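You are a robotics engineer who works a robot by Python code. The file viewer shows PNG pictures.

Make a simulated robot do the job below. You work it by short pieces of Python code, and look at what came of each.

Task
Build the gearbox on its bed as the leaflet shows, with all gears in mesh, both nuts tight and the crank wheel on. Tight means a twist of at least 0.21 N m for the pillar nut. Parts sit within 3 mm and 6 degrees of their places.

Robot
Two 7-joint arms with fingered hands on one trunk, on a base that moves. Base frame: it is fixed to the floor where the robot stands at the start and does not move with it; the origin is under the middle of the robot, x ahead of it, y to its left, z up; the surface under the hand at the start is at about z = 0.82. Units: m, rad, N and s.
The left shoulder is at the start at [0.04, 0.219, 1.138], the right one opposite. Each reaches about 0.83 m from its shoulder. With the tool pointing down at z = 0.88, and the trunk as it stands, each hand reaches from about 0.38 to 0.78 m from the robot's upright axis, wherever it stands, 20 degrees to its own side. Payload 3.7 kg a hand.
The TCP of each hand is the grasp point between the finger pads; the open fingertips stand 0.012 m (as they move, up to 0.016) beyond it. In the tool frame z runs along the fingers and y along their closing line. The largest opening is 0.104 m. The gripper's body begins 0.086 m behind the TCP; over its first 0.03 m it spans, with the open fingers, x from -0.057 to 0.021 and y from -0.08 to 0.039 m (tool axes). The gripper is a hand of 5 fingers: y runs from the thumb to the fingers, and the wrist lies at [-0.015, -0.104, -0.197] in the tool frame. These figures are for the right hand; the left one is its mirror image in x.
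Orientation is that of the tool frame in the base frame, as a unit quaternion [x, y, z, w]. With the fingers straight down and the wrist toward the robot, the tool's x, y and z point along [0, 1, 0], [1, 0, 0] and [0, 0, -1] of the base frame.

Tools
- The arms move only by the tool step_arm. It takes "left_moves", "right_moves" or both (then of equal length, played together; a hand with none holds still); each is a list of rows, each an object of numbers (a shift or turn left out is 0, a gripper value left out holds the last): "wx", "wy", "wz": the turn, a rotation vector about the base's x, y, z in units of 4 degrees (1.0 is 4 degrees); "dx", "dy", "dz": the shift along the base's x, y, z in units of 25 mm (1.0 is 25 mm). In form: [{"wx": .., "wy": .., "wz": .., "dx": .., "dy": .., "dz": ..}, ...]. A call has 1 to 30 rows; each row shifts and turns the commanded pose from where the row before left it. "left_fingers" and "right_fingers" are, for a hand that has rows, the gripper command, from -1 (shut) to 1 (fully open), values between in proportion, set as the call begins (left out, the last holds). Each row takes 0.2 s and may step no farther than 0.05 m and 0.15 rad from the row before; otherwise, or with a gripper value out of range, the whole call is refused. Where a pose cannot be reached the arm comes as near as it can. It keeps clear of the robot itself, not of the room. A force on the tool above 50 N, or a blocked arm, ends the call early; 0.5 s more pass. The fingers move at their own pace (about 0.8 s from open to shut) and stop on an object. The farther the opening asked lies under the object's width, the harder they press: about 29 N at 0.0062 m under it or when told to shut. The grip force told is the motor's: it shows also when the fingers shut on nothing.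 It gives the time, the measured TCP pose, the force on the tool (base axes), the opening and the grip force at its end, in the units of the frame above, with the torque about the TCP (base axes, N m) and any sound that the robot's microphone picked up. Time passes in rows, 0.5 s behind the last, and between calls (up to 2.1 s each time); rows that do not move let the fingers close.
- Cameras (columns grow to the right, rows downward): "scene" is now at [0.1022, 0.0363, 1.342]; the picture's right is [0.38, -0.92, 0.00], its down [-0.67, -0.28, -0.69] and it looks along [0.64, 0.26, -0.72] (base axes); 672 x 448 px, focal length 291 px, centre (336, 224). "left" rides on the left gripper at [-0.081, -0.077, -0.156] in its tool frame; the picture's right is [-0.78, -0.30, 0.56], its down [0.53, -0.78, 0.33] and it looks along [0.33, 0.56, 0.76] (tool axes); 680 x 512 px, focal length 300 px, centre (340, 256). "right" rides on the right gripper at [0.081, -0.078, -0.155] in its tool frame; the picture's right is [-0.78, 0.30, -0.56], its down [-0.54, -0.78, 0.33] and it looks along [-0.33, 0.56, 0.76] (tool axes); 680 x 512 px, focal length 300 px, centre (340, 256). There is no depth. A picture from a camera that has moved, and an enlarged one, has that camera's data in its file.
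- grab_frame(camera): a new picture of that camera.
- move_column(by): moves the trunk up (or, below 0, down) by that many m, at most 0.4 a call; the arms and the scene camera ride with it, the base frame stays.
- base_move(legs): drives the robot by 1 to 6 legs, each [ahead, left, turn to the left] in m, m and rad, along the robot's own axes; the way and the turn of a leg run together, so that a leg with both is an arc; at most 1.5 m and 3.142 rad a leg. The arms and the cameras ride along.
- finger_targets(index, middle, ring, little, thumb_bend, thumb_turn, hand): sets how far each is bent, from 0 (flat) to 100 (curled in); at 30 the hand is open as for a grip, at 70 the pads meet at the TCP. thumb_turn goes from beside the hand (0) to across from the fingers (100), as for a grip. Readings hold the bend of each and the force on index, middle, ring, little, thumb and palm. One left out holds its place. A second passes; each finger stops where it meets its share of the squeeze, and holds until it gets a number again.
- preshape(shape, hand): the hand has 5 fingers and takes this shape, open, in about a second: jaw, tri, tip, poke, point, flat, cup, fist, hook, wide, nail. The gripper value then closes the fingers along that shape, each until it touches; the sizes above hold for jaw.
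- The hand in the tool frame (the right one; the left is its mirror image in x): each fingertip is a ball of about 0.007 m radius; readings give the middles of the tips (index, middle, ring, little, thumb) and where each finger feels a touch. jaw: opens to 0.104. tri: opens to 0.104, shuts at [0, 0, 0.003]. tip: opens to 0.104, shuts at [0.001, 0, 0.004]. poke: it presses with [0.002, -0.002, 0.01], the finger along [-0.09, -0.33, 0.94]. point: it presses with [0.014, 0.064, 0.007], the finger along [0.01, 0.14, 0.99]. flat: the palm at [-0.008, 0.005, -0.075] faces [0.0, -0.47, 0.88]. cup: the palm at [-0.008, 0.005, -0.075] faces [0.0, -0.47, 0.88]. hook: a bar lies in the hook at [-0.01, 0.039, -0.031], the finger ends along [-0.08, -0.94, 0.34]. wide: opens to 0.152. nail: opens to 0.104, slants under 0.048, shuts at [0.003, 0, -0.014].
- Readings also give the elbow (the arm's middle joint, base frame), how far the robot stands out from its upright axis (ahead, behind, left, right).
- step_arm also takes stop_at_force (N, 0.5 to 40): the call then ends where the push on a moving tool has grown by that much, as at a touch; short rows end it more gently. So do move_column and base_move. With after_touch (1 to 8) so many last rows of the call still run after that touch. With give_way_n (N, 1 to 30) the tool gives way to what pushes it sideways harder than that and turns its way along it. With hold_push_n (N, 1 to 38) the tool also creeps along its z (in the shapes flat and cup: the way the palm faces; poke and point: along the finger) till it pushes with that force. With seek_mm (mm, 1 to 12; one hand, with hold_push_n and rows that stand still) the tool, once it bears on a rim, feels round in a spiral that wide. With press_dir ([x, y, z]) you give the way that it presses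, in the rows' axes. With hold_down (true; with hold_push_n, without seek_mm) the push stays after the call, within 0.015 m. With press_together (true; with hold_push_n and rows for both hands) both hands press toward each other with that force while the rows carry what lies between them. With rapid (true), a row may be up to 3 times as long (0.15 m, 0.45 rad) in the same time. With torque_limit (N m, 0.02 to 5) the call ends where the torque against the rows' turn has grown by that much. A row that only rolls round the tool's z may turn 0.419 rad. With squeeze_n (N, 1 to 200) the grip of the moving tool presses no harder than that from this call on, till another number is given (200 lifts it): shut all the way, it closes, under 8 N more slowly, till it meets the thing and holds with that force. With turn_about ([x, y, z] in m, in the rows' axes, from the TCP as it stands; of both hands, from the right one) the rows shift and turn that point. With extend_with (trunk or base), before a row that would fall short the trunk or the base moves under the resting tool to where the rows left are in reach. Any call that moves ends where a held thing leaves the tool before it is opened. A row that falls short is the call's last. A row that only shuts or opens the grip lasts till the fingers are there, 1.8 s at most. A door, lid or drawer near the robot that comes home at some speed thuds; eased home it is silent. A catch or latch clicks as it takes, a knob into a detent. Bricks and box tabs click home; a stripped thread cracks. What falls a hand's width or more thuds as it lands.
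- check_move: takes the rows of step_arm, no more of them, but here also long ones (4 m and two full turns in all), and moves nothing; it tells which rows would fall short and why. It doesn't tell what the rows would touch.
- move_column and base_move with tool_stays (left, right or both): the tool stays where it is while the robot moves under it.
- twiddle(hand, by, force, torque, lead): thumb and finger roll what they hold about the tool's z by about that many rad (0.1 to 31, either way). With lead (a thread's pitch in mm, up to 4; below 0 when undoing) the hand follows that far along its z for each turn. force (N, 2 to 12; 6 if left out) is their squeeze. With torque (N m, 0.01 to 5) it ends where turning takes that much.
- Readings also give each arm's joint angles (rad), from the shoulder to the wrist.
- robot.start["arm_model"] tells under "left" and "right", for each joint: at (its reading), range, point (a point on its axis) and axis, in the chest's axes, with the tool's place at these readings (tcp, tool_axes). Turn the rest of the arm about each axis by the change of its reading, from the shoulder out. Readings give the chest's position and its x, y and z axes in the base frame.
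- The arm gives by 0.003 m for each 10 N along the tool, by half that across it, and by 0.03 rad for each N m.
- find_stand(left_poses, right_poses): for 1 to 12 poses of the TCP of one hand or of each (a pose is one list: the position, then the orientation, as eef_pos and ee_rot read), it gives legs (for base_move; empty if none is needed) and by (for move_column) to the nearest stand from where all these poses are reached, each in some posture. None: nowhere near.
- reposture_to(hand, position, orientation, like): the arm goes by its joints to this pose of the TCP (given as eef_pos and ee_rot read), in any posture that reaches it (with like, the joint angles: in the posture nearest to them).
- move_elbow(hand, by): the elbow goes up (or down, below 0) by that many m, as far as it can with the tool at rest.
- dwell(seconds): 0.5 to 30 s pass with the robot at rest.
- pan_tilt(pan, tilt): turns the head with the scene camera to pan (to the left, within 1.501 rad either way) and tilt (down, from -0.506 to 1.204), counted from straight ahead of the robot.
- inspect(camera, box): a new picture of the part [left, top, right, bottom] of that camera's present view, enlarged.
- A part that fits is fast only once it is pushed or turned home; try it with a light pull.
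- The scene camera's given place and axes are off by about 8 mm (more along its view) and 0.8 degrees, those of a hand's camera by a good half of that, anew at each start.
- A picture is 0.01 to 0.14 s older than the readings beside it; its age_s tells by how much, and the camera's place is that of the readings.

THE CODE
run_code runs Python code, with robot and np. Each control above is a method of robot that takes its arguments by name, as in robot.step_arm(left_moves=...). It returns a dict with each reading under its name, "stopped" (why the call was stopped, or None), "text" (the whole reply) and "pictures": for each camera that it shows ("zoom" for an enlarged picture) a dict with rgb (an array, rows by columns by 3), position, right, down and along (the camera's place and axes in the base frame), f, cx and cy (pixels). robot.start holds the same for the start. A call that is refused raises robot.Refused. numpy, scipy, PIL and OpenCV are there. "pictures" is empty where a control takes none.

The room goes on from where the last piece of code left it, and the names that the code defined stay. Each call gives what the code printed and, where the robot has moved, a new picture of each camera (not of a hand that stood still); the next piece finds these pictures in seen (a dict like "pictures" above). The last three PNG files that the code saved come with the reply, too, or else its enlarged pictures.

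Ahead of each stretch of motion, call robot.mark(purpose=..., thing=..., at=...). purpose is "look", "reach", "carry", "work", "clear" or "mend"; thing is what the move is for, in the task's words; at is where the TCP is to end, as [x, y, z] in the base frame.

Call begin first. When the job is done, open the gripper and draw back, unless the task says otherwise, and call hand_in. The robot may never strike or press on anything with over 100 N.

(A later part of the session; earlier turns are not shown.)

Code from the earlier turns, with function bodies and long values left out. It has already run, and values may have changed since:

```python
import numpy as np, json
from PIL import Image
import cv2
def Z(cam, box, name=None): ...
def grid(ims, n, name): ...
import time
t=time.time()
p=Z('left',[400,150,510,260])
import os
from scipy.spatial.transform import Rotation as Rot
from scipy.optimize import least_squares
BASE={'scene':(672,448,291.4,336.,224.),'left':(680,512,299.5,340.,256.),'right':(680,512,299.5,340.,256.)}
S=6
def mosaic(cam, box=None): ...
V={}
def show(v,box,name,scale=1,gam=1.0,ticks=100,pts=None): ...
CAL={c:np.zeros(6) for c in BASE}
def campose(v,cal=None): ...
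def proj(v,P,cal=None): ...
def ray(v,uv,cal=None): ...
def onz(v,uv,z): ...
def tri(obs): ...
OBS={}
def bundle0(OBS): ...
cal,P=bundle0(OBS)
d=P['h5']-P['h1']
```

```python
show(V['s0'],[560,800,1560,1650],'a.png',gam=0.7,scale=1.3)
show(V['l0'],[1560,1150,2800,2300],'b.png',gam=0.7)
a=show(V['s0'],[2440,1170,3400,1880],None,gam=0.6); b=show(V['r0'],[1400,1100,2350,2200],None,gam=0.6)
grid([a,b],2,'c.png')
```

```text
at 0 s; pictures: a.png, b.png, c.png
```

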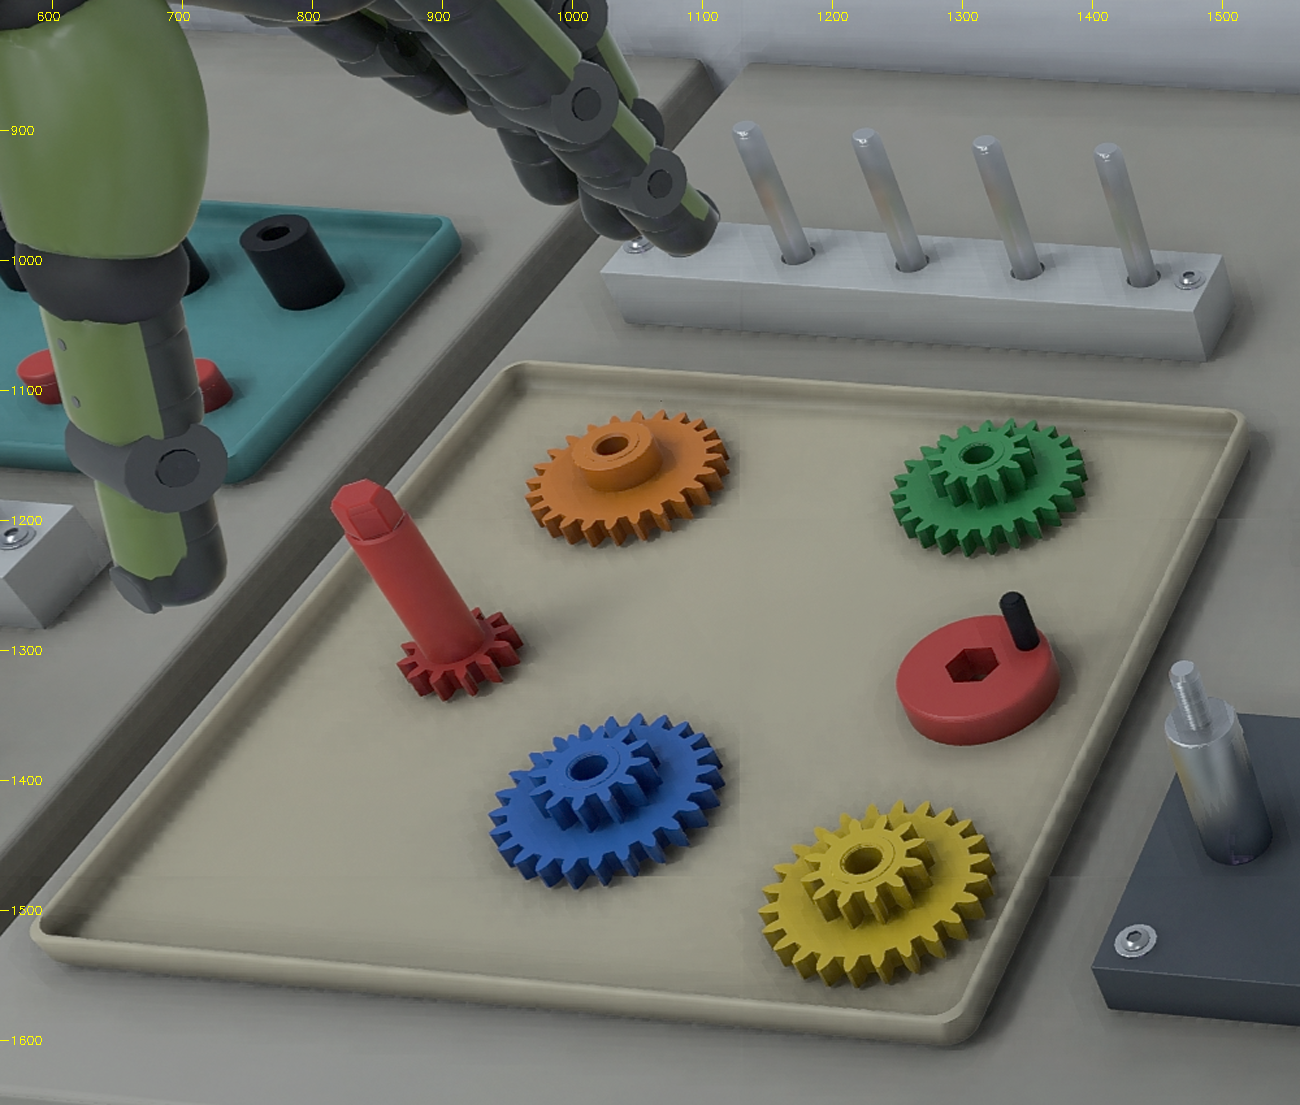

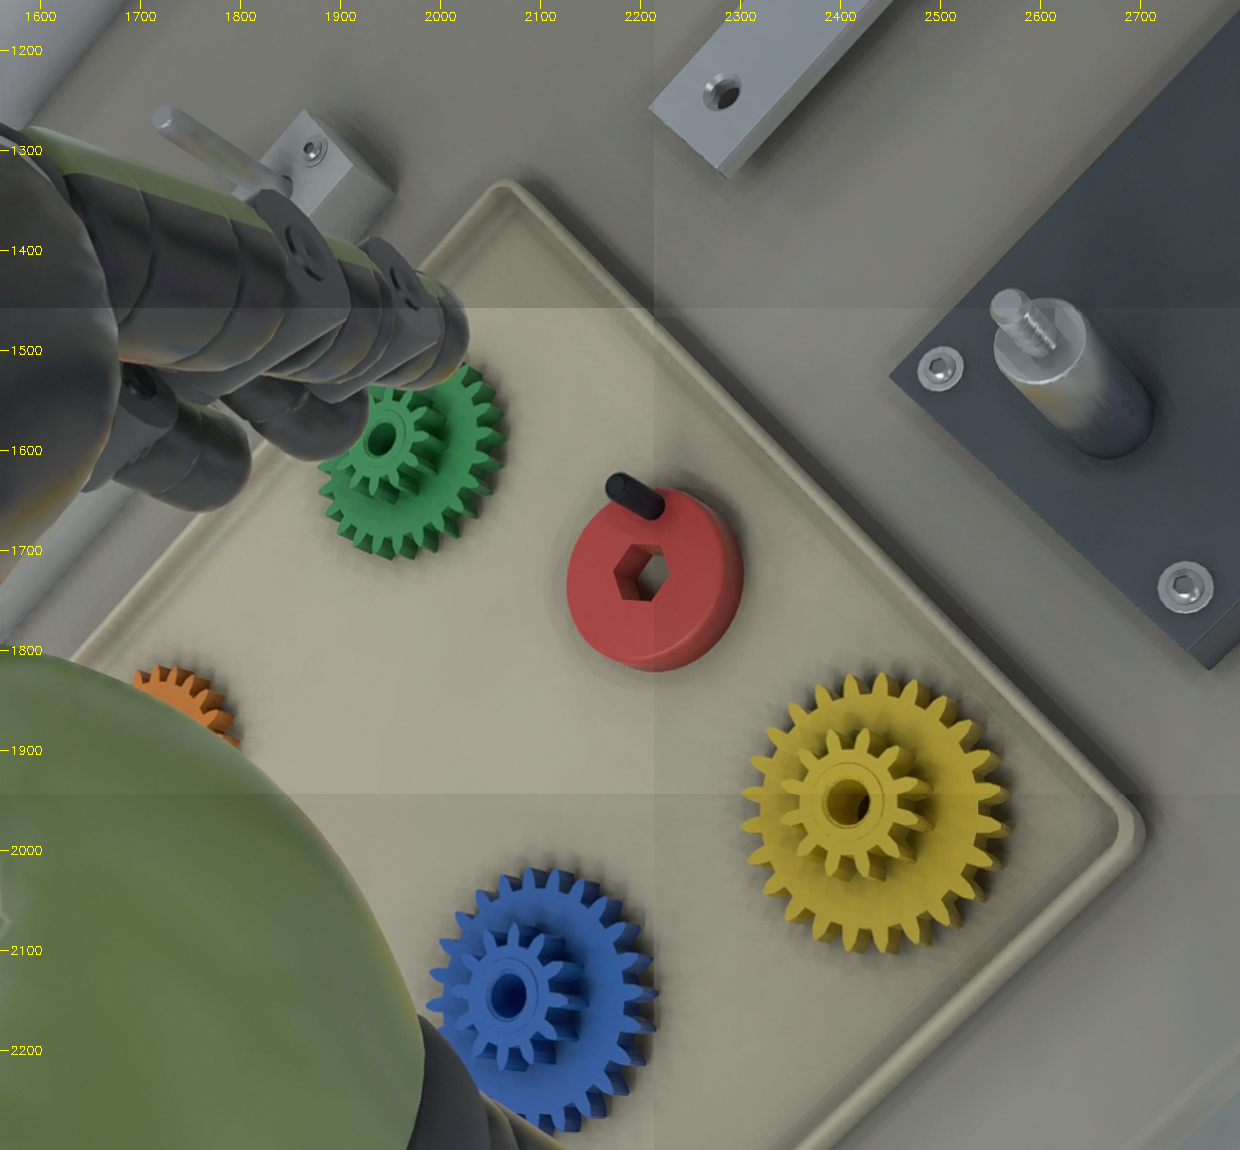

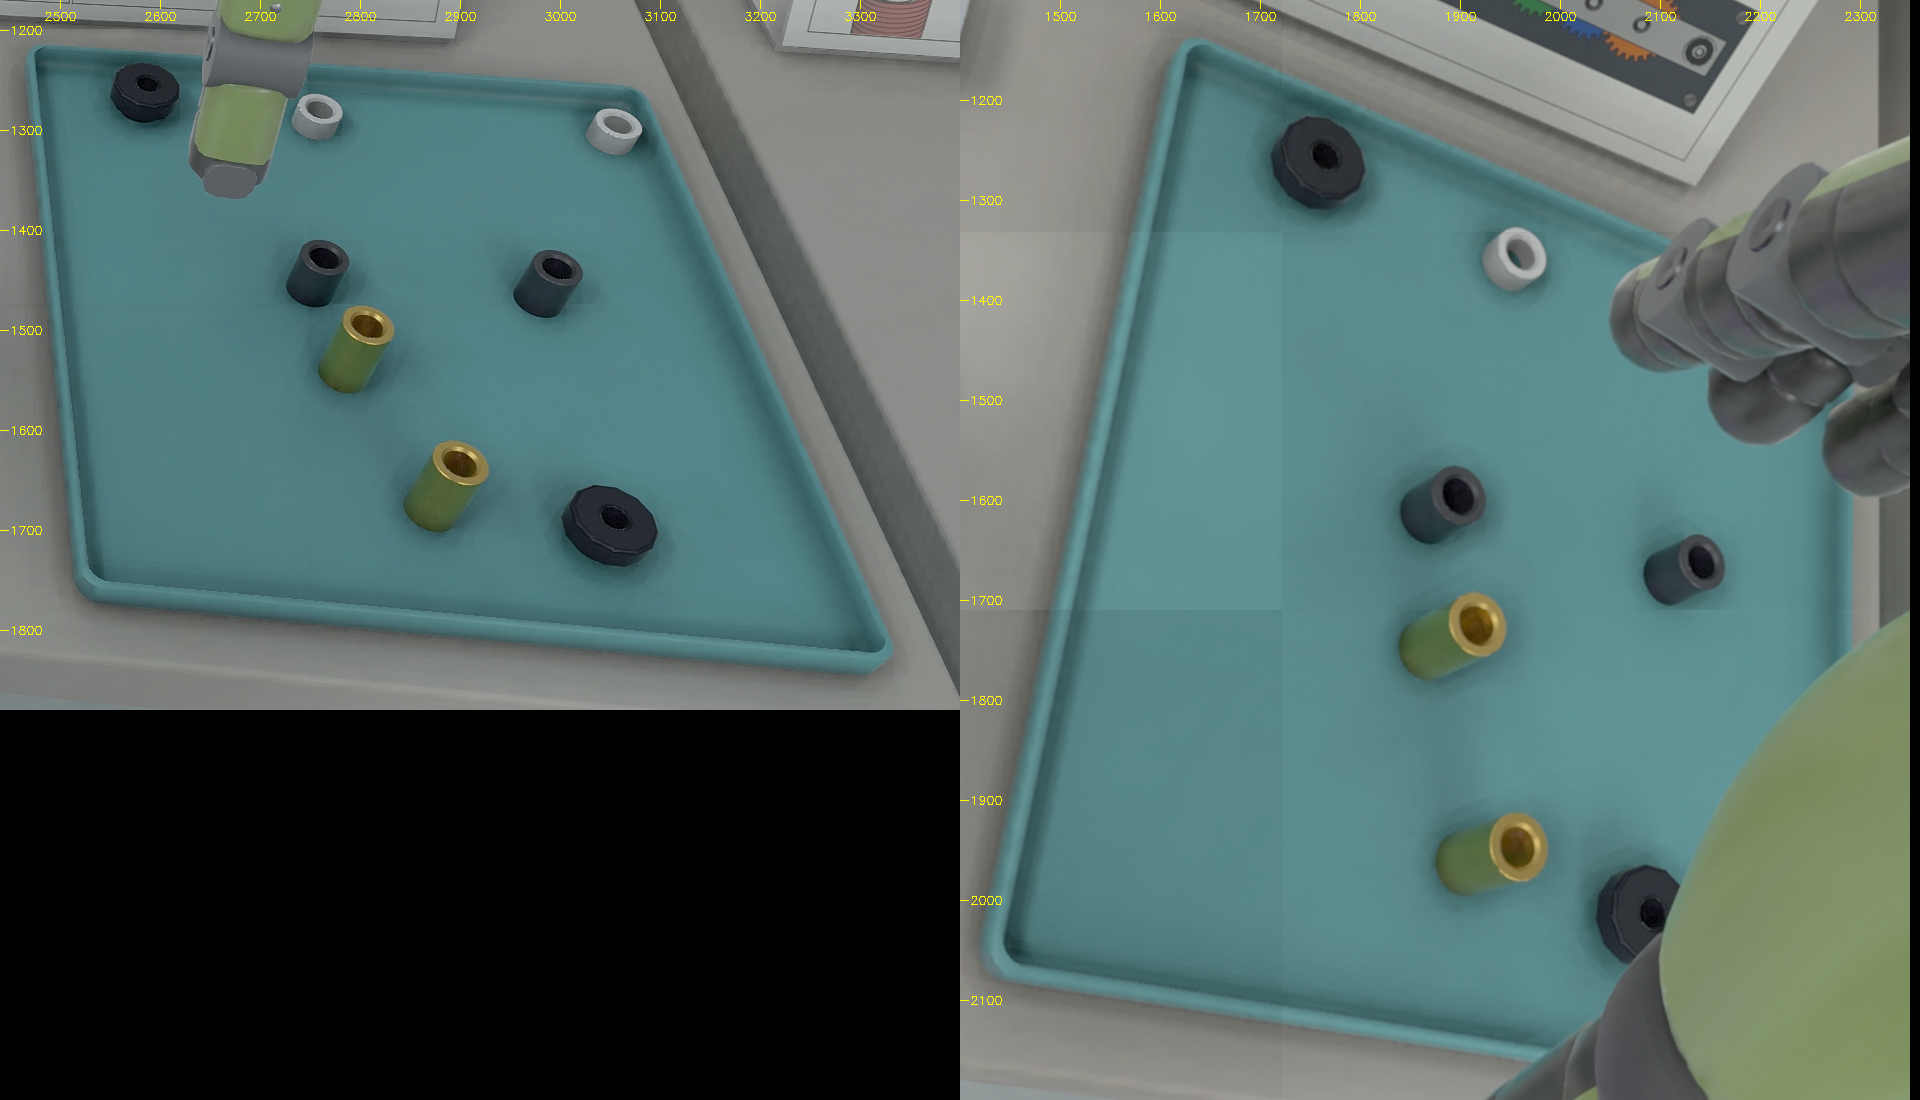

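```python
OBS['s0'].update(green=(1313.1,1150),yellow=(1222.3,1461.5),blue=(1011.5,1390.8),crank=(1307.7,1311.5),chandle=(1338.5,1261.5),rs5=(1410.8,915.4),rscrew=(1473.8,1013),
 nutA=(2587,1253),whiteA=(2759,1278),kA=(2764,1428),kB=(2997,1438),goldA=(2808,1495),goldB=(2900,1633),nutB=(3054,1686))
OBS['l0'].update(green=(1941,1588),yellow=(2408,1952),blue=(2068,2145),crank=(2201,1722),chandle=(2178,1636),rs5=(1726,1270),rscrew=(1872,1300))
OBS['r0'].update(nutA=(1765,1256),whiteA=(1960,1355),kA=(1898,1595),kB=(2141,1661),goldA=(1917,1724),goldB=(1958,1946),nutB=(2092,2012))
for o in OBS.values():
    if 'blue' in o: o['Blue']=o.pop('blue')
cal,P=bundle0(OBS); CAL.update(cal)
for k in cal: print(k,cal[k])
s=V['s0']
P['orange']=onz(s,(1030,1142.3),P['green'][2]); P['whiteB']=onz(s,(3057,1294),P['whiteA'][2])
for i,uv in zip((2,3,4),[(745,128),(864,136),(985,143)]): P['rs%d'%i]=onz(s,(560+uv[0]/1.3,800+uv[1]/1.3),P['rs5'][2])
d=P['h5']-P['h1']; TH=np.arctan2(d[1],d[0])+np.pi/2; print(np.degrees(TH))
RT=Rot.from_euler('z',TH).as_matrix()
for k in P: print(k,P[k],(P[k]-P['h3'])@RT*1000)
for n,uv,z in [('redbase',(560+461/1.3,800+648/1.3),0.83),('redtop',(560+361/1.3,800+500/1.3),0.895),('leaf1',(1958,1160),0.82),('leaf2',(2897,1212),0.82),('edge',(2440,1865),0.82),('rackhole5',(560+1143/1.3,800+277/1.3),P['rscrew'][2]-0.002)]:
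    q=onz(s,uv,z); print(n,q,(q-P['h3'])@RT*1000)
```

```text
rms 0.4406620732519129
scene [-0.0028  0.0005  0.0021 -0.0029  0.0037 -0.0095]
left [-0.0006 -0.0015 -0.0035 -0.0006 -0.003   0.0022]
right [ 0.0015  0.0025  0.0003 -0.0009  0.0007 -0.0008]
16.1572713832933
Blue [0.3687 0.5783 0.8331] [  4.4261 353.6005   1.4417]
b0 [0.5664 0.4233 0.8343] [151.1968 149.6861   2.6665]
b1 [0.5822 0.3679 0.8344] [150.9181  92.0479   2.7824]
b2 [0.5951 0.3238 0.8343] [151.0776  46.1484   2.6547]
b3 [0.6081 0.2799 0.8344] [151.3177   0.3238   2.7706]
b4 [0.6209 0.2359 0.8343] [151.3824 -45.4522   2.7239]
b5 [0.6338 0.192  0.8343] [151.5522 -91.2608   2.7191]
b6 [0.6499 0.1368 0.8343] [ 151.6905 -148.7547    2.6659]
chandle [0.469  0.4939 0.8456] [ 77.284  244.5862  13.9471]
crank [0.454  0.5044 0.8265] [ 65.7813 258.8304  -5.1639]
goldA [ 0.5725 -0.0794  0.8458] [  17.2163 -334.8658   14.1658]
goldB [ 0.5225 -0.1143  0.8452] [ -40.5892 -354.4758   13.5681]
green [0.5356 0.5631 0.8319] [160.5402 292.5647   0.287 ]
h1 [0.4374 0.3257 0.8315] [ 0.1315 91.8326 -0.1244]
h2 [0.4498 0.2815 0.8316] [-0.2339 45.9083 -0.0685]
h3 [0.4628 0.2375 0.8316] [0. 0. 0.]
h4 [0.4756 0.1934 0.8315] [  0.0526 -45.9027  -0.0953]
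h5 [0.4885 0.1494 0.8316] [  0.1315 -91.7391  -0.0191]
kA [ 0.6109 -0.0632  0.835 ] [  58.5541 -329.9878    3.4218]
kB [ 0.6397 -0.1464  0.8351] [  63.084  -417.8789    3.4363]
nutA [0.6867 0.0169 0.8325] [ 153.6747 -274.125     0.8925]
nutB [ 0.5315 -0.1685  0.8314] [ -46.9761 -408.9892   -0.2527]
rs5 [0.6402 0.5682 0.8907] [262.4064 268.2993  59.1129]
rscrew [0.6453 0.5508 0.8373] [262.4958 250.1419   5.6817]
sbr [0.5485 0.089  0.8325] [  40.9564 -166.4423    0.8813]
sfl [0.3776 0.386  0.8326] [-40.4855 166.4077   0.9682]
sfr [0.4708 0.0664 0.8326] [ -39.9609 -166.4821    0.9652]
tL [0.4201 0.3804 0.9043] [ -1.2778 149.1852  72.722 ]
tR [0.5042 0.0941 0.904 ] [  -0.1215 -149.1992   72.3879]
whiteA [ 0.7029 -0.053   0.8289] [ 149.771 -345.807   -2.693]
yellow [0.3702 0.4754 0.8351] [-22.7753 254.3278   3.4485]
orange [0.4903 0.6857 0.8319] [151.09   422.8866   0.287 ]
whiteB [ 0.741  -0.1699  0.8289] [ 153.7917 -468.67     -2.693 ]
rs2 [0.6025 0.6989 0.8907] [262.6151 404.3449  59.1129]
rs3 [0.6149 0.6552 0.8907] [262.3043 358.9799  59.1129]
rs4 [0.6279 0.6117 0.8907] [262.7052 313.5404  59.1129]
redbase [0.3949 0.6578 0.83  ] [ 51.7201 422.6012  -1.6252]
redtop [0.393  0.6563 0.895 ] [ 49.4956 421.6841  63.3748]
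leaf1 [0.6532 0.2957 0.82  ] [199.0637   2.925  -11.6252]
leaf2 [ 0.7811 -0.1071  0.82  ] [ 209.7926 -419.5308  -11.6252]
edge [0.3924 0.0106 0.82  ] [-130.7345 -198.3488  -11.6252]
rackhole5 [0.6409 0.5684 0.8353] [263.1305 268.3444   3.6817]
at 0 s; pictures: none, as the robot has not moved
```

```python
AM=robot.start['arm_model']
def fk(hand,q,full=False):
    m=AM[hand]; R=np.eye(3); t=np.zeros(3); pts=[];axs=[]
    for a,p,q0,qi in zip(m['axis'],m['point'],m['at'],q):
        a=np.array(a)/np.linalg.norm(a); p=np.array(p)
        pts.append(R@p+t); axs.append(R@a)
        Ri=Rot.from_rotvec(a*(qi-q0)).as_matrix()
        t=R@(p-Ri@p)+t; R=R@Ri
    T=np.array(m['tool_axes']).T; U,_,Vt=np.linalg.svd(T); T=U@Vt
    if full: return R@np.array(m['tcp'])+t, R@T, np.array(pts), np.array(axs)
    return R@np.array(m['tcp'])+t, R@T
R0=np.array([[0,1,0],[1,0,0],[0,0,-1.]]).T
def Rz(a): return Rot.from_euler('z',a).as_matrix()
def ik(hand,p,R,q0=None,n=150):
    lim=np.array(AM[hand]['range']); q=np.array(AM[hand]['at'] if q0 is None else q0,float)
    q=np.clip(q,lim[:,0]+1e-3,lim[:,1]-1e-3); qs=q.copy(); mid=lim.mean(1); half=(lim[:,1]-lim[:,0])/2
    def res(q):
        pp,RR=fk(hand,q)
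        return np.r_[(pp-p)*1000,Rot.from_matrix(RR@R.T).as_rotvec()*200,0.5*((q-mid)/half)**4,0.05*(q-qs)]
    s=least_squares(res,q,bounds=(lim[:,0],lim[:,1]),max_nfev=40)
    return s.x,np.linalg.norm(s.fun[:6]),np.min(np.minimum(s.x-lim[:,0],lim[:,1]-s.x))
for n,uv,z in [('back1',(1135,850),0.815),('back2',(1560,872),0.815)]:
    q=onz(V['s0'],uv,z); print(n,q,(q-P['h3'])@RT*1000)
tg={'left':dict(rs1=(262,449,.90),rs5=(262,268,.90),h1=(0,91,.88),h5=(0,-91,.88),h5hi=(0,-91,.95),h5lo=(0,-91,.86),yel=(-23,254,.83),red=(51,422,.87),org=(151,423,.83),pL=(0,148,.90),bar=(151,0,.84)),
    'right':dict(wB=(154,-469,.825),nB=(-47,-409,.825),gB=(-41,-354,.83),h2=(0,45,.87),h2hi=(0,45,.93),h3=(0,0,.845),pR=(0,-148,.90),pL=(0,148,.90),bar=(151,0,.84))}
for u0,v0 in [(-0.43,0.03),(-0.46,0.06)]:
    print('stand',u0,v0)
    for hand in tg:
        for n,(u,v,z) in tg[hand].items():
            p=np.array([u/1000-u0,v/1000-v0,z-1.1364])
            out=[]
            for yaw in ([0,-0.5] if hand=='left' else [0,0.5]):
                q,e,m=ik(hand,p,Rz(yaw)@R0); out.append('%5.1f %4.2f %s'%(e,m,np.round(q,1)))
            print(hand,n,*out)
```

```text
back1 [0.7278 0.8438 0.815 ] [423.2186 508.6236 -16.6252]
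back2 [0.8008 0.6059 0.815 ] [427.1736 259.8161 -16.6252]
stand -0.43 0.03
left rs1  28.2 0.00 [-1.2  2.6  0.3  1.   2.7 -0.3 -0.2]  54.4 0.00 [-1.2  2.5  0.4  1.   2.9 -0.5 -0.9]
left rs5  45.5 0.00 [-1.2  2.6  0.7  1.3  1.5 -0.4  1. ]  47.7 0.00 [-1.2  2.6  0.6  1.2  2.4 -0.3 -0.3]
left h1  36.1 0.00 [-1.2  2.6  0.9  2.2  0.9 -1.   1.9]   8.2 0.00 [-1.2  2.6  0.9  2.2  0.8 -0.7  1.5]
left h5 164.3 0.00 [-1.2  2.6  1.   2.2  0.9 -0.8  1.9] 141.9 0.00 [-1.2  2.6  1.   2.2  0.8 -0.5  1.6]
left h5hi 143.7 0.00 [-1.2  2.6  1.2  2.2  1.  -0.9  1.8] 118.4 0.00 [-1.2  2.6  1.2  2.2  1.  -0.6  1.4]
left h5lo 171.8 0.00 [-1.2  2.6  1.   2.2  0.8 -0.7  2. ] 150.3 0.00 [-1.2  2.6  0.9  2.2  0.7 -0.5  1.6]
left yel   0.0 0.21 [ 0.6  1.1 -0.9  2.3  0.5 -1.4  1.1]   0.0 0.31 [ 0.4  1.1 -0.7  2.2  0.9 -1.1  0.4]
left red   0.0 0.41 [-0.7  2.   0.2  1.9  1.1 -0.5  1. ]   0.0 0.82 [ 0.5  1.2 -0.4  1.7  1.4 -1.1 -0.3]
left org   0.0 0.93 [ 0.7  0.9 -0.6  1.4  0.9 -1.1  0.3]   0.0 0.92 [ 0.8  0.9 -0.6  1.2  1.3 -1.1 -0.5]
left pL   0.0 0.02 [-1.1  2.5  0.9  2.2  0.9 -1.1  1.9]   0.0 0.13 [-1.   2.4  0.8  2.2  0.9 -0.7  1.4]
left bar 150.8 0.00 [-1.2  2.6  0.8  1.9  0.8 -0.6  1.8] 135.8 0.00 [-1.2  2.6  0.8  1.9  0.8 -0.3  1.4]
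right wB   0.0 1.06 [ 1.   1.1 -1.1  1.1  1.4 -0.8 -0. ]   0.0 0.69 [ 1.1  0.9 -0.9  0.7  1.7 -1.1 -0.9]
right nB   0.0 0.47 [-0.4  1.   0.4  2.   0.9 -1.2  0.2]   0.0 0.66 [ 0.9  1.7 -1.3  1.9  1.8 -0.5 -0.5]
right gB   0.0 0.35 [-0.3  1.1  0.2  2.2  0.8 -1.1  0.5]   0.0 0.52 [ 0.2  1.6 -0.6  2.   1.5 -0.5 -0.1]
right h2   0.0 0.45 [ 1.5  0.3 -1.7  2.   0.8 -1.6  1.8]   0.0 0.49 [ 1.2  0.4 -1.4  2.   0.7 -1.4  1. ]
right h2hi   0.0 0.34 [ 1.5  0.3 -1.6  2.   0.9 -1.7  1.7]   0.0 0.47 [ 1.3  0.4 -1.4  2.   0.9 -1.4  1.1]
right h3   0.0 0.42 [ 1.3  0.4 -1.6  2.1  0.6 -1.6  1.6]   0.0 0.44 [ 1.   0.6 -1.3  2.1  0.6 -1.3  0.9]
right pR   0.0 0.23 [ 0.9  0.9 -1.   2.3  0.7 -1.6  1.1]   0.0 0.30 [ 0.8  1.  -0.8  2.2  1.  -1.3  0.5]
right pL   0.0 0.35 [ 1.6 -0.1 -1.7  1.7  1.  -1.5  1.8]   0.0 0.52 [ 1.4  0.1 -1.6  1.8  0.8 -1.3  1.2]
right bar   0.0 0.63 [ 1.1  0.3 -1.3  1.5  0.6 -1.4  1.1]   0.0 0.80 [ 1.2  0.4 -1.3  1.4  0.9 -1.1  0.6]
stand -0.46 0.06
left rs1  48.9 0.00 [-1.2  2.6  0.4  1.   2.4 -0.3  0.1]  67.7 0.00 [-1.2  2.6  0.4  1.   2.9 -0.4 -0.8]
left rs5  76.7 0.00 [-1.2  2.6  0.7  1.4  1.4 -0.4  1.1]  77.2 0.00 [-1.2  2.6  0.7  1.3  2.2 -0.3 -0.1]
left h1  59.6 0.00 [-1.2  2.6  0.9  2.1  0.9 -0.9  1.8]  34.3 0.00 [-1.2  2.6  0.9  2.1  0.9 -0.6  1.4]
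left h5 191.0 0.00 [-1.2  2.6  1.   2.2  0.9 -0.7  1.9] 170.5 0.00 [-1.2  2.6  1.   2.1  0.8 -0.5  1.6]
left h5hi 170.1 0.00 [-1.2  2.6  1.2  2.1  1.  -0.8  1.8] 147.0 0.00 [-1.2  2.6  1.1  2.1  1.  -0.6  1.4]
left h5lo 198.5 0.00 [-1.2  2.6  1.   2.2  0.8 -0.7  1.9] 178.8 0.00 [-1.2  2.6  1.   2.1  0.7 -0.5  1.6]
left yel   0.0 0.32 [ 0.5  0.8 -0.7  2.2  0.5 -1.5  0.9]   0.0 0.40 [ 0.5  0.9 -0.7  2.1  0.8 -1.2  0.4]
left red   0.0 0.70 [ 0.6  1.1 -0.6  1.8  0.9 -1.2  0.5]   0.0 0.85 [ 0.6  1.1 -0.5  1.6  1.3 -1.2 -0.2]
left org   0.0 0.91 [ 0.8  0.8 -0.7  1.3  0.8 -1.1  0.3]   0.0 0.96 [ 1.   0.8 -0.8  1.1  1.3 -1.  -0.5]
left pL  14.8 0.00 [-1.2  2.6  1.   2.1  0.9 -1.   1.8]   0.0 0.04 [-1.1  2.5  0.9  2.1  1.  -0.7  1.3]
left bar 182.7 0.00 [-1.2  2.6  0.9  1.9  0.8 -0.5  1.8] 169.2 0.00 [-1.2  2.6  0.8  1.8  0.8 -0.3  1.4]
right wB   0.0 0.72 [ 1.1  0.9 -1.   0.8  1.4 -0.9 -0.3]   9.8 0.10 [ 1.3  0.7 -1.   0.1  1.8 -1.1 -1.3]
right nB   0.0 0.64 [ 0.2  1.7 -0.7  1.9  1.2 -0.5  0.5]   0.0 0.85 [ 0.8  1.6 -1.2  1.7  1.9 -0.6 -0.7]
right gB   0.0 0.51 [ 0.4  1.6 -0.8  2.   1.  -0.7  0.7]   0.0 0.69 [ 0.8  1.5 -1.1  1.8  1.7 -0.6 -0.3]
right h2   0.0 0.43 [ 1.3  0.4 -1.5  1.9  0.7 -1.6  1.5]   0.0 0.55 [ 1.3  0.5 -1.5  2.   0.8 -1.2  1. ]
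right h2hi   0.0 0.36 [ 1.5  0.4 -1.5  2.   0.8 -1.6  1.5]   0.0 0.52 [ 1.4  0.5 -1.4  2.   0.9 -1.3  1. ]
right h3   0.0 0.50 [ 1.4  0.5 -1.7  2.   0.7 -1.4  1.6]   0.0 0.51 [ 0.9  0.6 -1.1  2.   0.7 -1.3  0.7]
right pR   0.0 0.34 [ 1.3  1.  -1.3  2.2  0.8 -1.4  1.2]   0.0 0.43 [ 0.9  1.  -0.9  2.1  1.1 -1.2  0.4]
right pL   0.0 0.45 [ 1.6  0.1 -1.7  1.7  0.9 -1.5  1.7]   0.0 0.61 [ 1.4  0.2 -1.5  1.8  0.9 -1.3  1.1]
right bar   0.0 0.69 [ 1.1  0.3 -1.2  1.4  0.6 -1.3  1. ]   0.0 0.72 [ 1.   0.3 -0.9  1.3  0.8 -1.2  0.3]
at 0 s; pictures: none, as the robot has not moved
```

```python
QN=np.array([0.9,0.9,-1,1.8,0.9,-1.3,0.7])
for u0,v0 in [(-0.43,0.03),(-0.45,0.05),(-0.43,0.07)]:
    print('stand',u0,v0)
    for hand in tg:
        for n,(u,v,z) in tg[hand].items():
            if hand=='right' and n not in('wB','h2','pR','h3'): continue
            p=np.array([u/1000-u0,v/1000-v0,z-1.1364])
            out=[]
            for yaw in ([0,-0.5] if hand=='left' else [0,0.5]):
                q,e,m=ik(hand,p,Rz(yaw)@R0,QN); out.append('%5.1f %4.2f %s'%(e,m,np.round(q,1)))
            print(hand,n,*out)
def T2B(u,v,z): 
    q=P['h3']+RT@np.array([u/1000,v/1000,0]); q[2]=z; return q
def quat(R): return list(map(float,Rot.from_matrix(R).as_quat()))
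lp=[list(map(float,T2B(*tg['left'][n])))+quat(Rz(TH)@R0) for n in ['rs1','rs5','h1','h5','h5hi','yel','red']]
rp=[list(map(float,T2B(*tg['right'][n])))+quat(Rz(TH)@R0) for n in ['wB','nB','gB','h2','h3','pR','bar']]
print(robot.find_stand(left_poses=lp,right_poses=rp)['text'])
```

```text
stand -0.43 0.03
left rs1   0.0 0.61 [ 1.3  0.6 -1.   0.6  1.2 -1.  -0.1]  12.0 0.10 [ 1.5  0.5 -0.9  0.1  1.5 -1.1 -1. ]
left rs5   0.0 0.78 [ 1.2  0.4 -0.8  1.   0.7 -1.2  0.4]   0.0 0.78 [ 1.3  0.5 -1.   0.8  1.3 -1.1 -0.3]
left h1   0.0 0.36 [ 1.4  0.6 -1.6  2.2  0.7 -1.6  1.6]   0.0 0.36 [ 1.3  0.7 -1.4  2.2  0.8 -1.2  1. ]
left h5   0.0 0.34 [ 1.6 -0.1 -1.8  1.7  0.9 -1.5  1.8]   0.0 0.52 [ 1.5  0.1 -1.7  1.8  0.8 -1.3  1.3]
left h5hi   0.0 0.36 [ 1.7 -0.  -1.7  1.7  1.1 -1.6  1.8]   0.0 0.52 [ 1.6  0.1 -1.6  1.8  1.  -1.3  1.3]
left h5lo   0.0 0.35 [ 1.5 -0.1 -1.8  1.7  0.8 -1.5  1.8]   0.0 0.52 [ 1.4  0.1 -1.6  1.8  0.8 -1.3  1.3]
left yel   0.0 0.21 [ 0.8  1.1 -1.2  2.3  0.6 -1.3  1.2]   0.0 0.31 [ 0.7  1.2 -1.   2.2  0.9 -0.9  0.5]
left red   0.0 0.64 [ 0.5  1.3 -0.6  1.9  1.  -1.   0.5]   0.0 0.82 [ 0.6  1.3 -0.7  1.7  1.5 -1.  -0.3]
left org   0.0 1.02 [ 0.9  1.  -0.8  1.4  1.  -1.   0.3]   0.0 1.00 [ 0.9  0.9 -0.8  1.2  1.5 -1.  -0.5]
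left pL   0.0 0.27 [ 1.2  0.8 -1.4  2.2  0.7 -1.6  1.4]   0.0 0.31 [ 1.1  0.9 -1.2  2.2  0.9 -1.3  0.8]
left bar   0.0 0.56 [ 1.3  0.2 -1.5  1.3  0.7 -1.3  1.3]   0.0 0.66 [ 1.2  0.3 -1.4  1.3  0.9 -1.1  0.6]
right wB   0.0 1.04 [ 0.8  1.  -0.7  1.1  1.1 -1.  -0.1]   0.0 0.69 [ 1.   0.9 -0.6  0.7  1.5 -1.2 -0.9]
right h2   0.0 0.52 [ 1.6  0.3 -1.8  2.   0.8 -1.5  1.8]   0.0 0.49 [ 1.3  0.4 -1.5  2.   0.8 -1.3  1.1]
right h3   0.0 0.46 [ 1.4  0.4 -1.7  2.1  0.7 -1.5  1.7]   0.0 0.44 [ 1.2  0.6 -1.5  2.1  0.7 -1.3  1. ]
right pR   0.0 0.23 [ 1.1  0.9 -1.2  2.3  0.7 -1.5  1.2]   0.0 0.30 [ 0.9  1.  -0.9  2.2  1.  -1.3  0.6]
stand -0.45 0.05
left rs1   0.0 0.42 [ 1.4  0.5 -1.   0.5  1.1 -1.  -0.2]  19.1 0.10 [ 1.5  0.4 -0.9  0.1  1.5 -1.1 -1. ]
left rs5   0.0 0.74 [ 1.2  0.3 -0.8  0.9  0.7 -1.2  0.3]   0.0 0.58 [ 1.4  0.4 -1.   0.6  1.3 -1.  -0.4]
left h1   0.0 0.46 [ 1.4  0.5 -1.6  2.1  0.7 -1.6  1.6]   0.0 0.46 [ 1.3  0.6 -1.4  2.1  0.8 -1.2  1. ]
left h5   0.0 0.30 [ 1.5 -0.1 -1.7  1.6  0.9 -1.5  1.7]   0.0 0.46 [ 1.5  0.1 -1.7  1.6  0.9 -1.2  1.2]
left h5hi   0.0 0.30 [ 1.8 -0.1 -1.7  1.6  1.1 -1.5  1.7]   0.0 0.46 [ 1.6  0.1 -1.6  1.7  1.  -1.3  1.2]
left h5lo   0.0 0.28 [ 1.5 -0.1 -1.8  1.5  0.9 -1.4  1.8]   0.0 0.45 [ 1.4  0.1 -1.7  1.6  0.8 -1.2  1.2]
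left yel   0.0 0.28 [ 0.9  1.  -1.2  2.2  0.6 -1.3  1.2]   0.0 0.37 [ 0.8  1.1 -1.   2.1  0.9 -1.   0.5]
left red   0.0 0.67 [ 0.7  1.2 -0.8  1.8  1.  -1.1  0.6]   0.0 0.85 [ 0.8  1.2 -0.8  1.7  1.5 -1.  -0.2]
left org   0.0 1.05 [ 1.   0.9 -1.   1.4  1.  -1.   0.4]   0.0 1.00 [ 1.   0.9 -0.9  1.1  1.4 -1.  -0.5]
left pL   0.0 0.36 [ 1.3  0.7 -1.4  2.1  0.7 -1.6  1.4]   0.0 0.39 [ 1.2  0.8 -1.2  2.1  0.9 -1.3  0.8]
left bar   0.0 0.46 [ 1.3  0.1 -1.5  1.2  0.7 -1.3  1.2]   0.0 0.56 [ 1.2  0.2 -1.4  1.2  0.9 -1.   0.6]
right wB   0.0 0.85 [ 0.9  0.9 -0.7  0.9  1.2 -1.  -0.2]   0.4 0.11 [ 1.3  0.7 -0.6  0.1  1.4 -1.2 -1.3]
right h2   0.0 0.54 [ 1.5  0.3 -1.8  2.   0.8 -1.5  1.7]   0.0 0.53 [ 1.3  0.5 -1.5  2.   0.8 -1.3  1. ]
right h3   0.0 0.49 [ 1.4  0.5 -1.7  2.   0.7 -1.5  1.6]   0.0 0.48 [ 1.1  0.6 -1.4  2.   0.7 -1.2  0.9]
right pR   0.0 0.30 [ 1.   1.  -1.1  2.2  0.8 -1.5  1.1]   0.0 0.38 [ 0.9  1.  -0.9  2.1  1.  -1.2  0.5]
stand -0.43 0.07
left rs1   0.0 0.76 [ 1.3  0.6 -1.   0.8  1.1 -1.   0.1]   1.2 0.10 [ 1.5  0.4 -0.9  0.1  1.4 -1.1 -0.9]
left rs5   0.0 0.82 [ 1.2  0.4 -1.   1.   0.8 -1.2  0.5]   0.0 0.82 [ 1.3  0.4 -1.   0.9  1.2 -1.1 -0.2]
left h1   0.0 0.43 [ 1.5  0.4 -1.7  2.1  0.8 -1.5  1.8]   0.0 0.42 [ 1.3  0.6 -1.5  2.1  0.8 -1.3  1.1]
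left h5   0.0 0.21 [ 1.6 -0.2 -1.8  1.5  1.  -1.5  1.8]   0.0 0.40 [ 1.4 -0.  -1.6  1.7  0.8 -1.3  1.3]
left h5hi   0.0 0.23 [ 1.8 -0.2 -1.7  1.6  1.1 -1.5  1.8]   0.0 0.40 [ 1.6 -0.  -1.6  1.7  1.  -1.3  1.3]
left h5lo   0.0 0.23 [ 1.5 -0.2 -1.7  1.5  0.8 -1.5  1.8]   0.0 0.40 [ 1.3 -0.  -1.6  1.6  0.7 -1.3  1.2]
left yel   0.0 0.21 [ 0.9  1.  -1.2  2.3  0.5 -1.4  1.3]   0.0 0.29 [ 0.7  1.1 -1.   2.2  0.8 -1.1  0.6]
left red   0.0 0.56 [ 0.7  1.2 -0.7  1.9  0.9 -1.1  0.7]   0.0 0.73 [ 0.7  1.3 -0.8  1.8  1.4 -0.9 -0.1]
left org   0.0 1.02 [ 0.9  1.  -1.   1.5  0.9 -1.   0.5]   0.0 1.03 [ 0.9  0.9 -0.9  1.3  1.4 -1.  -0.3]
left pL   0.0 0.32 [ 1.4  0.6 -1.5  2.2  0.8 -1.6  1.6]   0.0 0.33 [ 1.2  0.8 -1.3  2.2  0.9 -1.3  0.9]
left bar   0.0 0.43 [ 1.3  0.  -1.5  1.2  0.7 -1.3  1.3]   0.0 0.54 [ 1.2  0.1 -1.4  1.2  0.8 -1.1  0.7]
right wB   0.0 0.89 [ 0.9  0.9 -0.6  0.9  1.2 -1.  -0.3]   0.0 0.28 [ 1.2  0.8 -0.5  0.3  1.4 -1.2 -1.2]
right h2   0.0 0.44 [ 1.5  0.4 -1.8  2.1  0.8 -1.5  1.8]   0.0 0.42 [ 1.3  0.6 -1.5  2.1  0.8 -1.3  1.1]
right h3   0.0 0.38 [ 1.3  0.6 -1.6  2.1  0.6 -1.5  1.6]   0.0 0.39 [ 1.1  0.7 -1.4  2.1  0.7 -1.2  0.9]
right pR   0.0 0.22 [ 1.   1.  -1.   2.3  0.8 -1.5  1.1]   0.0 0.32 [ 0.8  1.1 -0.9  2.2  1.1 -1.2  0.5]
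legs: [[0.075, 0.225, 0.0], [0.0, 0.0, 0.262]]
by: 0.0
at 0 s; pictures: scene
```

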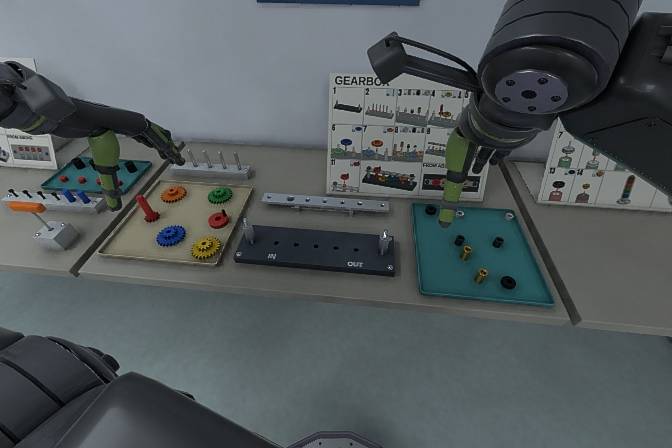

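```python
LOG=[]
def brief(r,hands=('left','right')):
    LOG.append(r if 'pictures' not in r else {k:v for k,v in r.items() if k!='pictures'})
    global last; last=r
    print('t',r['clock'],'stopped:',r['stopped'])
    for h in hands:
        print(' ',h,np.array(r[h+'_eef_pos']),np.array(r[h+'_ee_rot']),'F',r[h+'_contact_force'],'T',r[h+'_ft_torque'],'gap',r[h+'_finger_gap'],'gf',r[h+'_grasp_force'],'ff',r[h+'_finger forces'])
    keys=set(robot.start.keys())
    ex=[l for l in r['text'].split('\n') if l.split(':')[0] not in keys]
    print('  ',ex)
robot.mark(purpose='reach',thing='shafts in their rack (stand square to the bench)',at=[0.215,0.666,1.075])
r=robot.base_move(legs=[[0.056,0.155,0.284]]); brief(r); print(r['robot x, y, heading'])
r=robot.pan_tilt(pan=0.0,tilt=0.88); print(r['text'])
```

```text
t 2.0 stopped: None
  left [0.2109 0.6628 1.0759] [ 0.6    0.8   -0.002  0.001] F [0.1, -1.1, -0.2] T [-0.01, -0.02, -0.05] gap 0.1038 gf 0.0 ff [0.1, 0.0, 0.1, 0.1, 0.1, 0.1]
  right [0.4412 0.2877 1.1038] [ 0.599  0.801 -0.002  0.001] F [-0.8, 0.3, -0.2] T [-0.01, 0.02, -0.02] gap 0.1036 gf 0.1 ff [0.0, 0.0, 0.0, 0.0, 0.0, 0.0]
   []
[0.0368, 0.1601, 0.288]
clock: 3.2
left_eef_pos: [0.211, 0.6621, 1.0768]
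left_ee_rot: [0.6, 0.8, -0.001, 0.0]
left_contact_force: [0.2, 0.8, -0.1]
left_ft_torque: [-0.01, 0.0, 0.01]
left_finger_gap: 0.1038
left_grasp_force: 0.0
left_shape: jaw
left_bend: [30.0, 30.0, 30.0, 30.0, 30.0, 97.0]
left_finger forces: [0.0, 0.0, 0.0, 0.0, 0.0, 0.1]
left_fingertips: [[-0.0069, 0.0591, 0.0034], [0.0107, 0.0589, 0.0032], [0.0282, 0.0607, 0.0], [0.0431, 0.0568, -0.0188], [0.0002, -0.0593, 0.0021]]
left_joint angles: [-0.323, 1.265, 1.131, 2.204, 1.515, -1.785, 0.36]
left_elbow: [-0.0904, 0.6749, 1.058]
right_eef_pos: [0.4413, 0.2864, 1.103]
right_ee_rot: [0.599, 0.801, -0.001, 0.001]
right_contact_force: [-0.1, -0.3, -0.3]
right_ft_torque: [-0.02, 0.0, 0.0]
right_finger_gap: 0.1036
right_grasp_force: 0.2
right_shape: jaw
right_bend: [30.0, 30.0, 30.0, 30.0, 30.0, 97.0]
right_finger forces: [0.1, 0.1, 0.0, 0.0, 0.1, 0.1]
right_fingertips: [[0.0056, 0.0574, 0.0026], [-0.0116, 0.0586, 0.0041], [-0.029, 0.0594, 0.0002], [-0.0423, 0.0571, -0.0194], [-0.0004, -0.0591, 0.0014]]
right_joint angles: [1.67, 0.234, -1.108, 1.908, 1.129, -2.011, 1.449]
right_elbow: [0.4467, -0.0049, 1.1799]
trunk travel left (down, up): [-0.375, 0.096]
robot x, y, heading: [0.0369, 0.1601, 0.288]
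stands out: [0.502, 0.36, 0.595, 0.338]
chest position: [0.0348, 0.1621, 1.1376]
chest axes: [[0.9595, 0.2816, -0.001], [-0.2816, 0.9595, -0.002], [0.0004, 0.0022, 1.0]]
head pan, tilt: [0.002, 0.878]
at 3 s; pictures: scene, right, left
```

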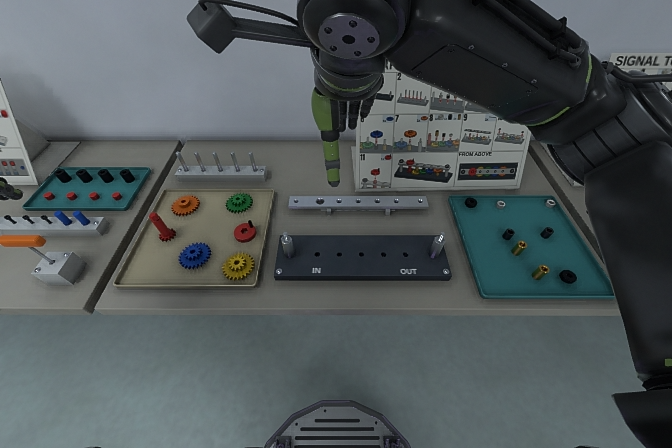

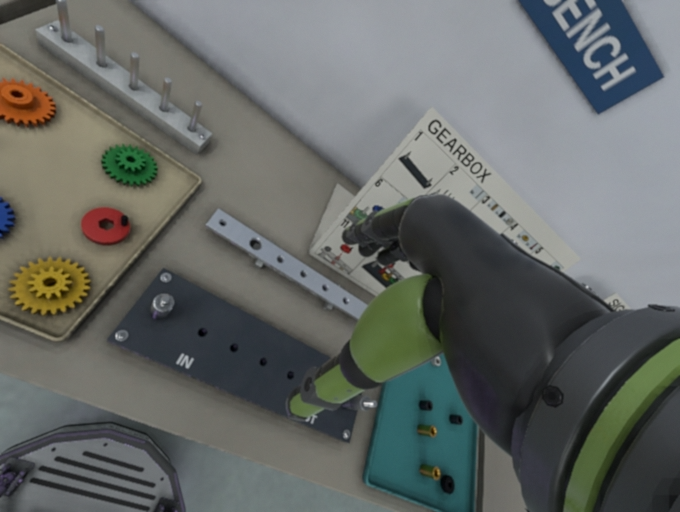

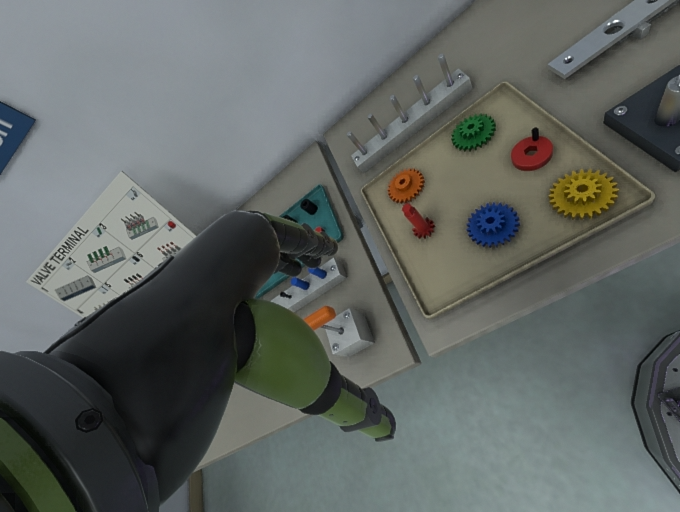

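```python
V['s1']=mosaic('scene',[105,135,625,310])
V['l1']=mosaic('left',[335,0,680,330])
V['r1']=mosaic('right',[0,0,490,512])
P['rs1']=2*P['rs2']-P['rs3']
def crops(v,pts,half=40,scale=3,gam=0.7,n=6,name='a.png',mark=True):
    ims=[]
    for k,q in pts.items():
        uv=proj(v,q) if len(q)==3 else np.array(q,float)
        x0=int(round(uv[0]))-half;y0=int(round(uv[1]))-half
        if x0<0 or y0<0 or x0+2*half>v['rgb'].shape[1] or y0+2*half>v['rgb'].shape[0]: continue
        if v['rgb'][y0+half,x0+half].sum()==0: continue
        im=show(v,[x0,y0,x0+2*half,y0+2*half],None,scale=scale,gam=gam,ticks=0,pts=[uv] if mark else None)
        cv2.putText(im,'%s %d,%d'%(k,x0,y0),(2,12),0,0.45,(255,255,0),1); ims.append(im)
    grid(ims,n,name)
for nm,f in zip(['s1','l1','r1'],'abc'):
    crops(V[nm],P,half=40,scale=2.5,n=7,name=f+'.png')
```

```text
at 3 s; pictures: a.png, b.png, c.png
```

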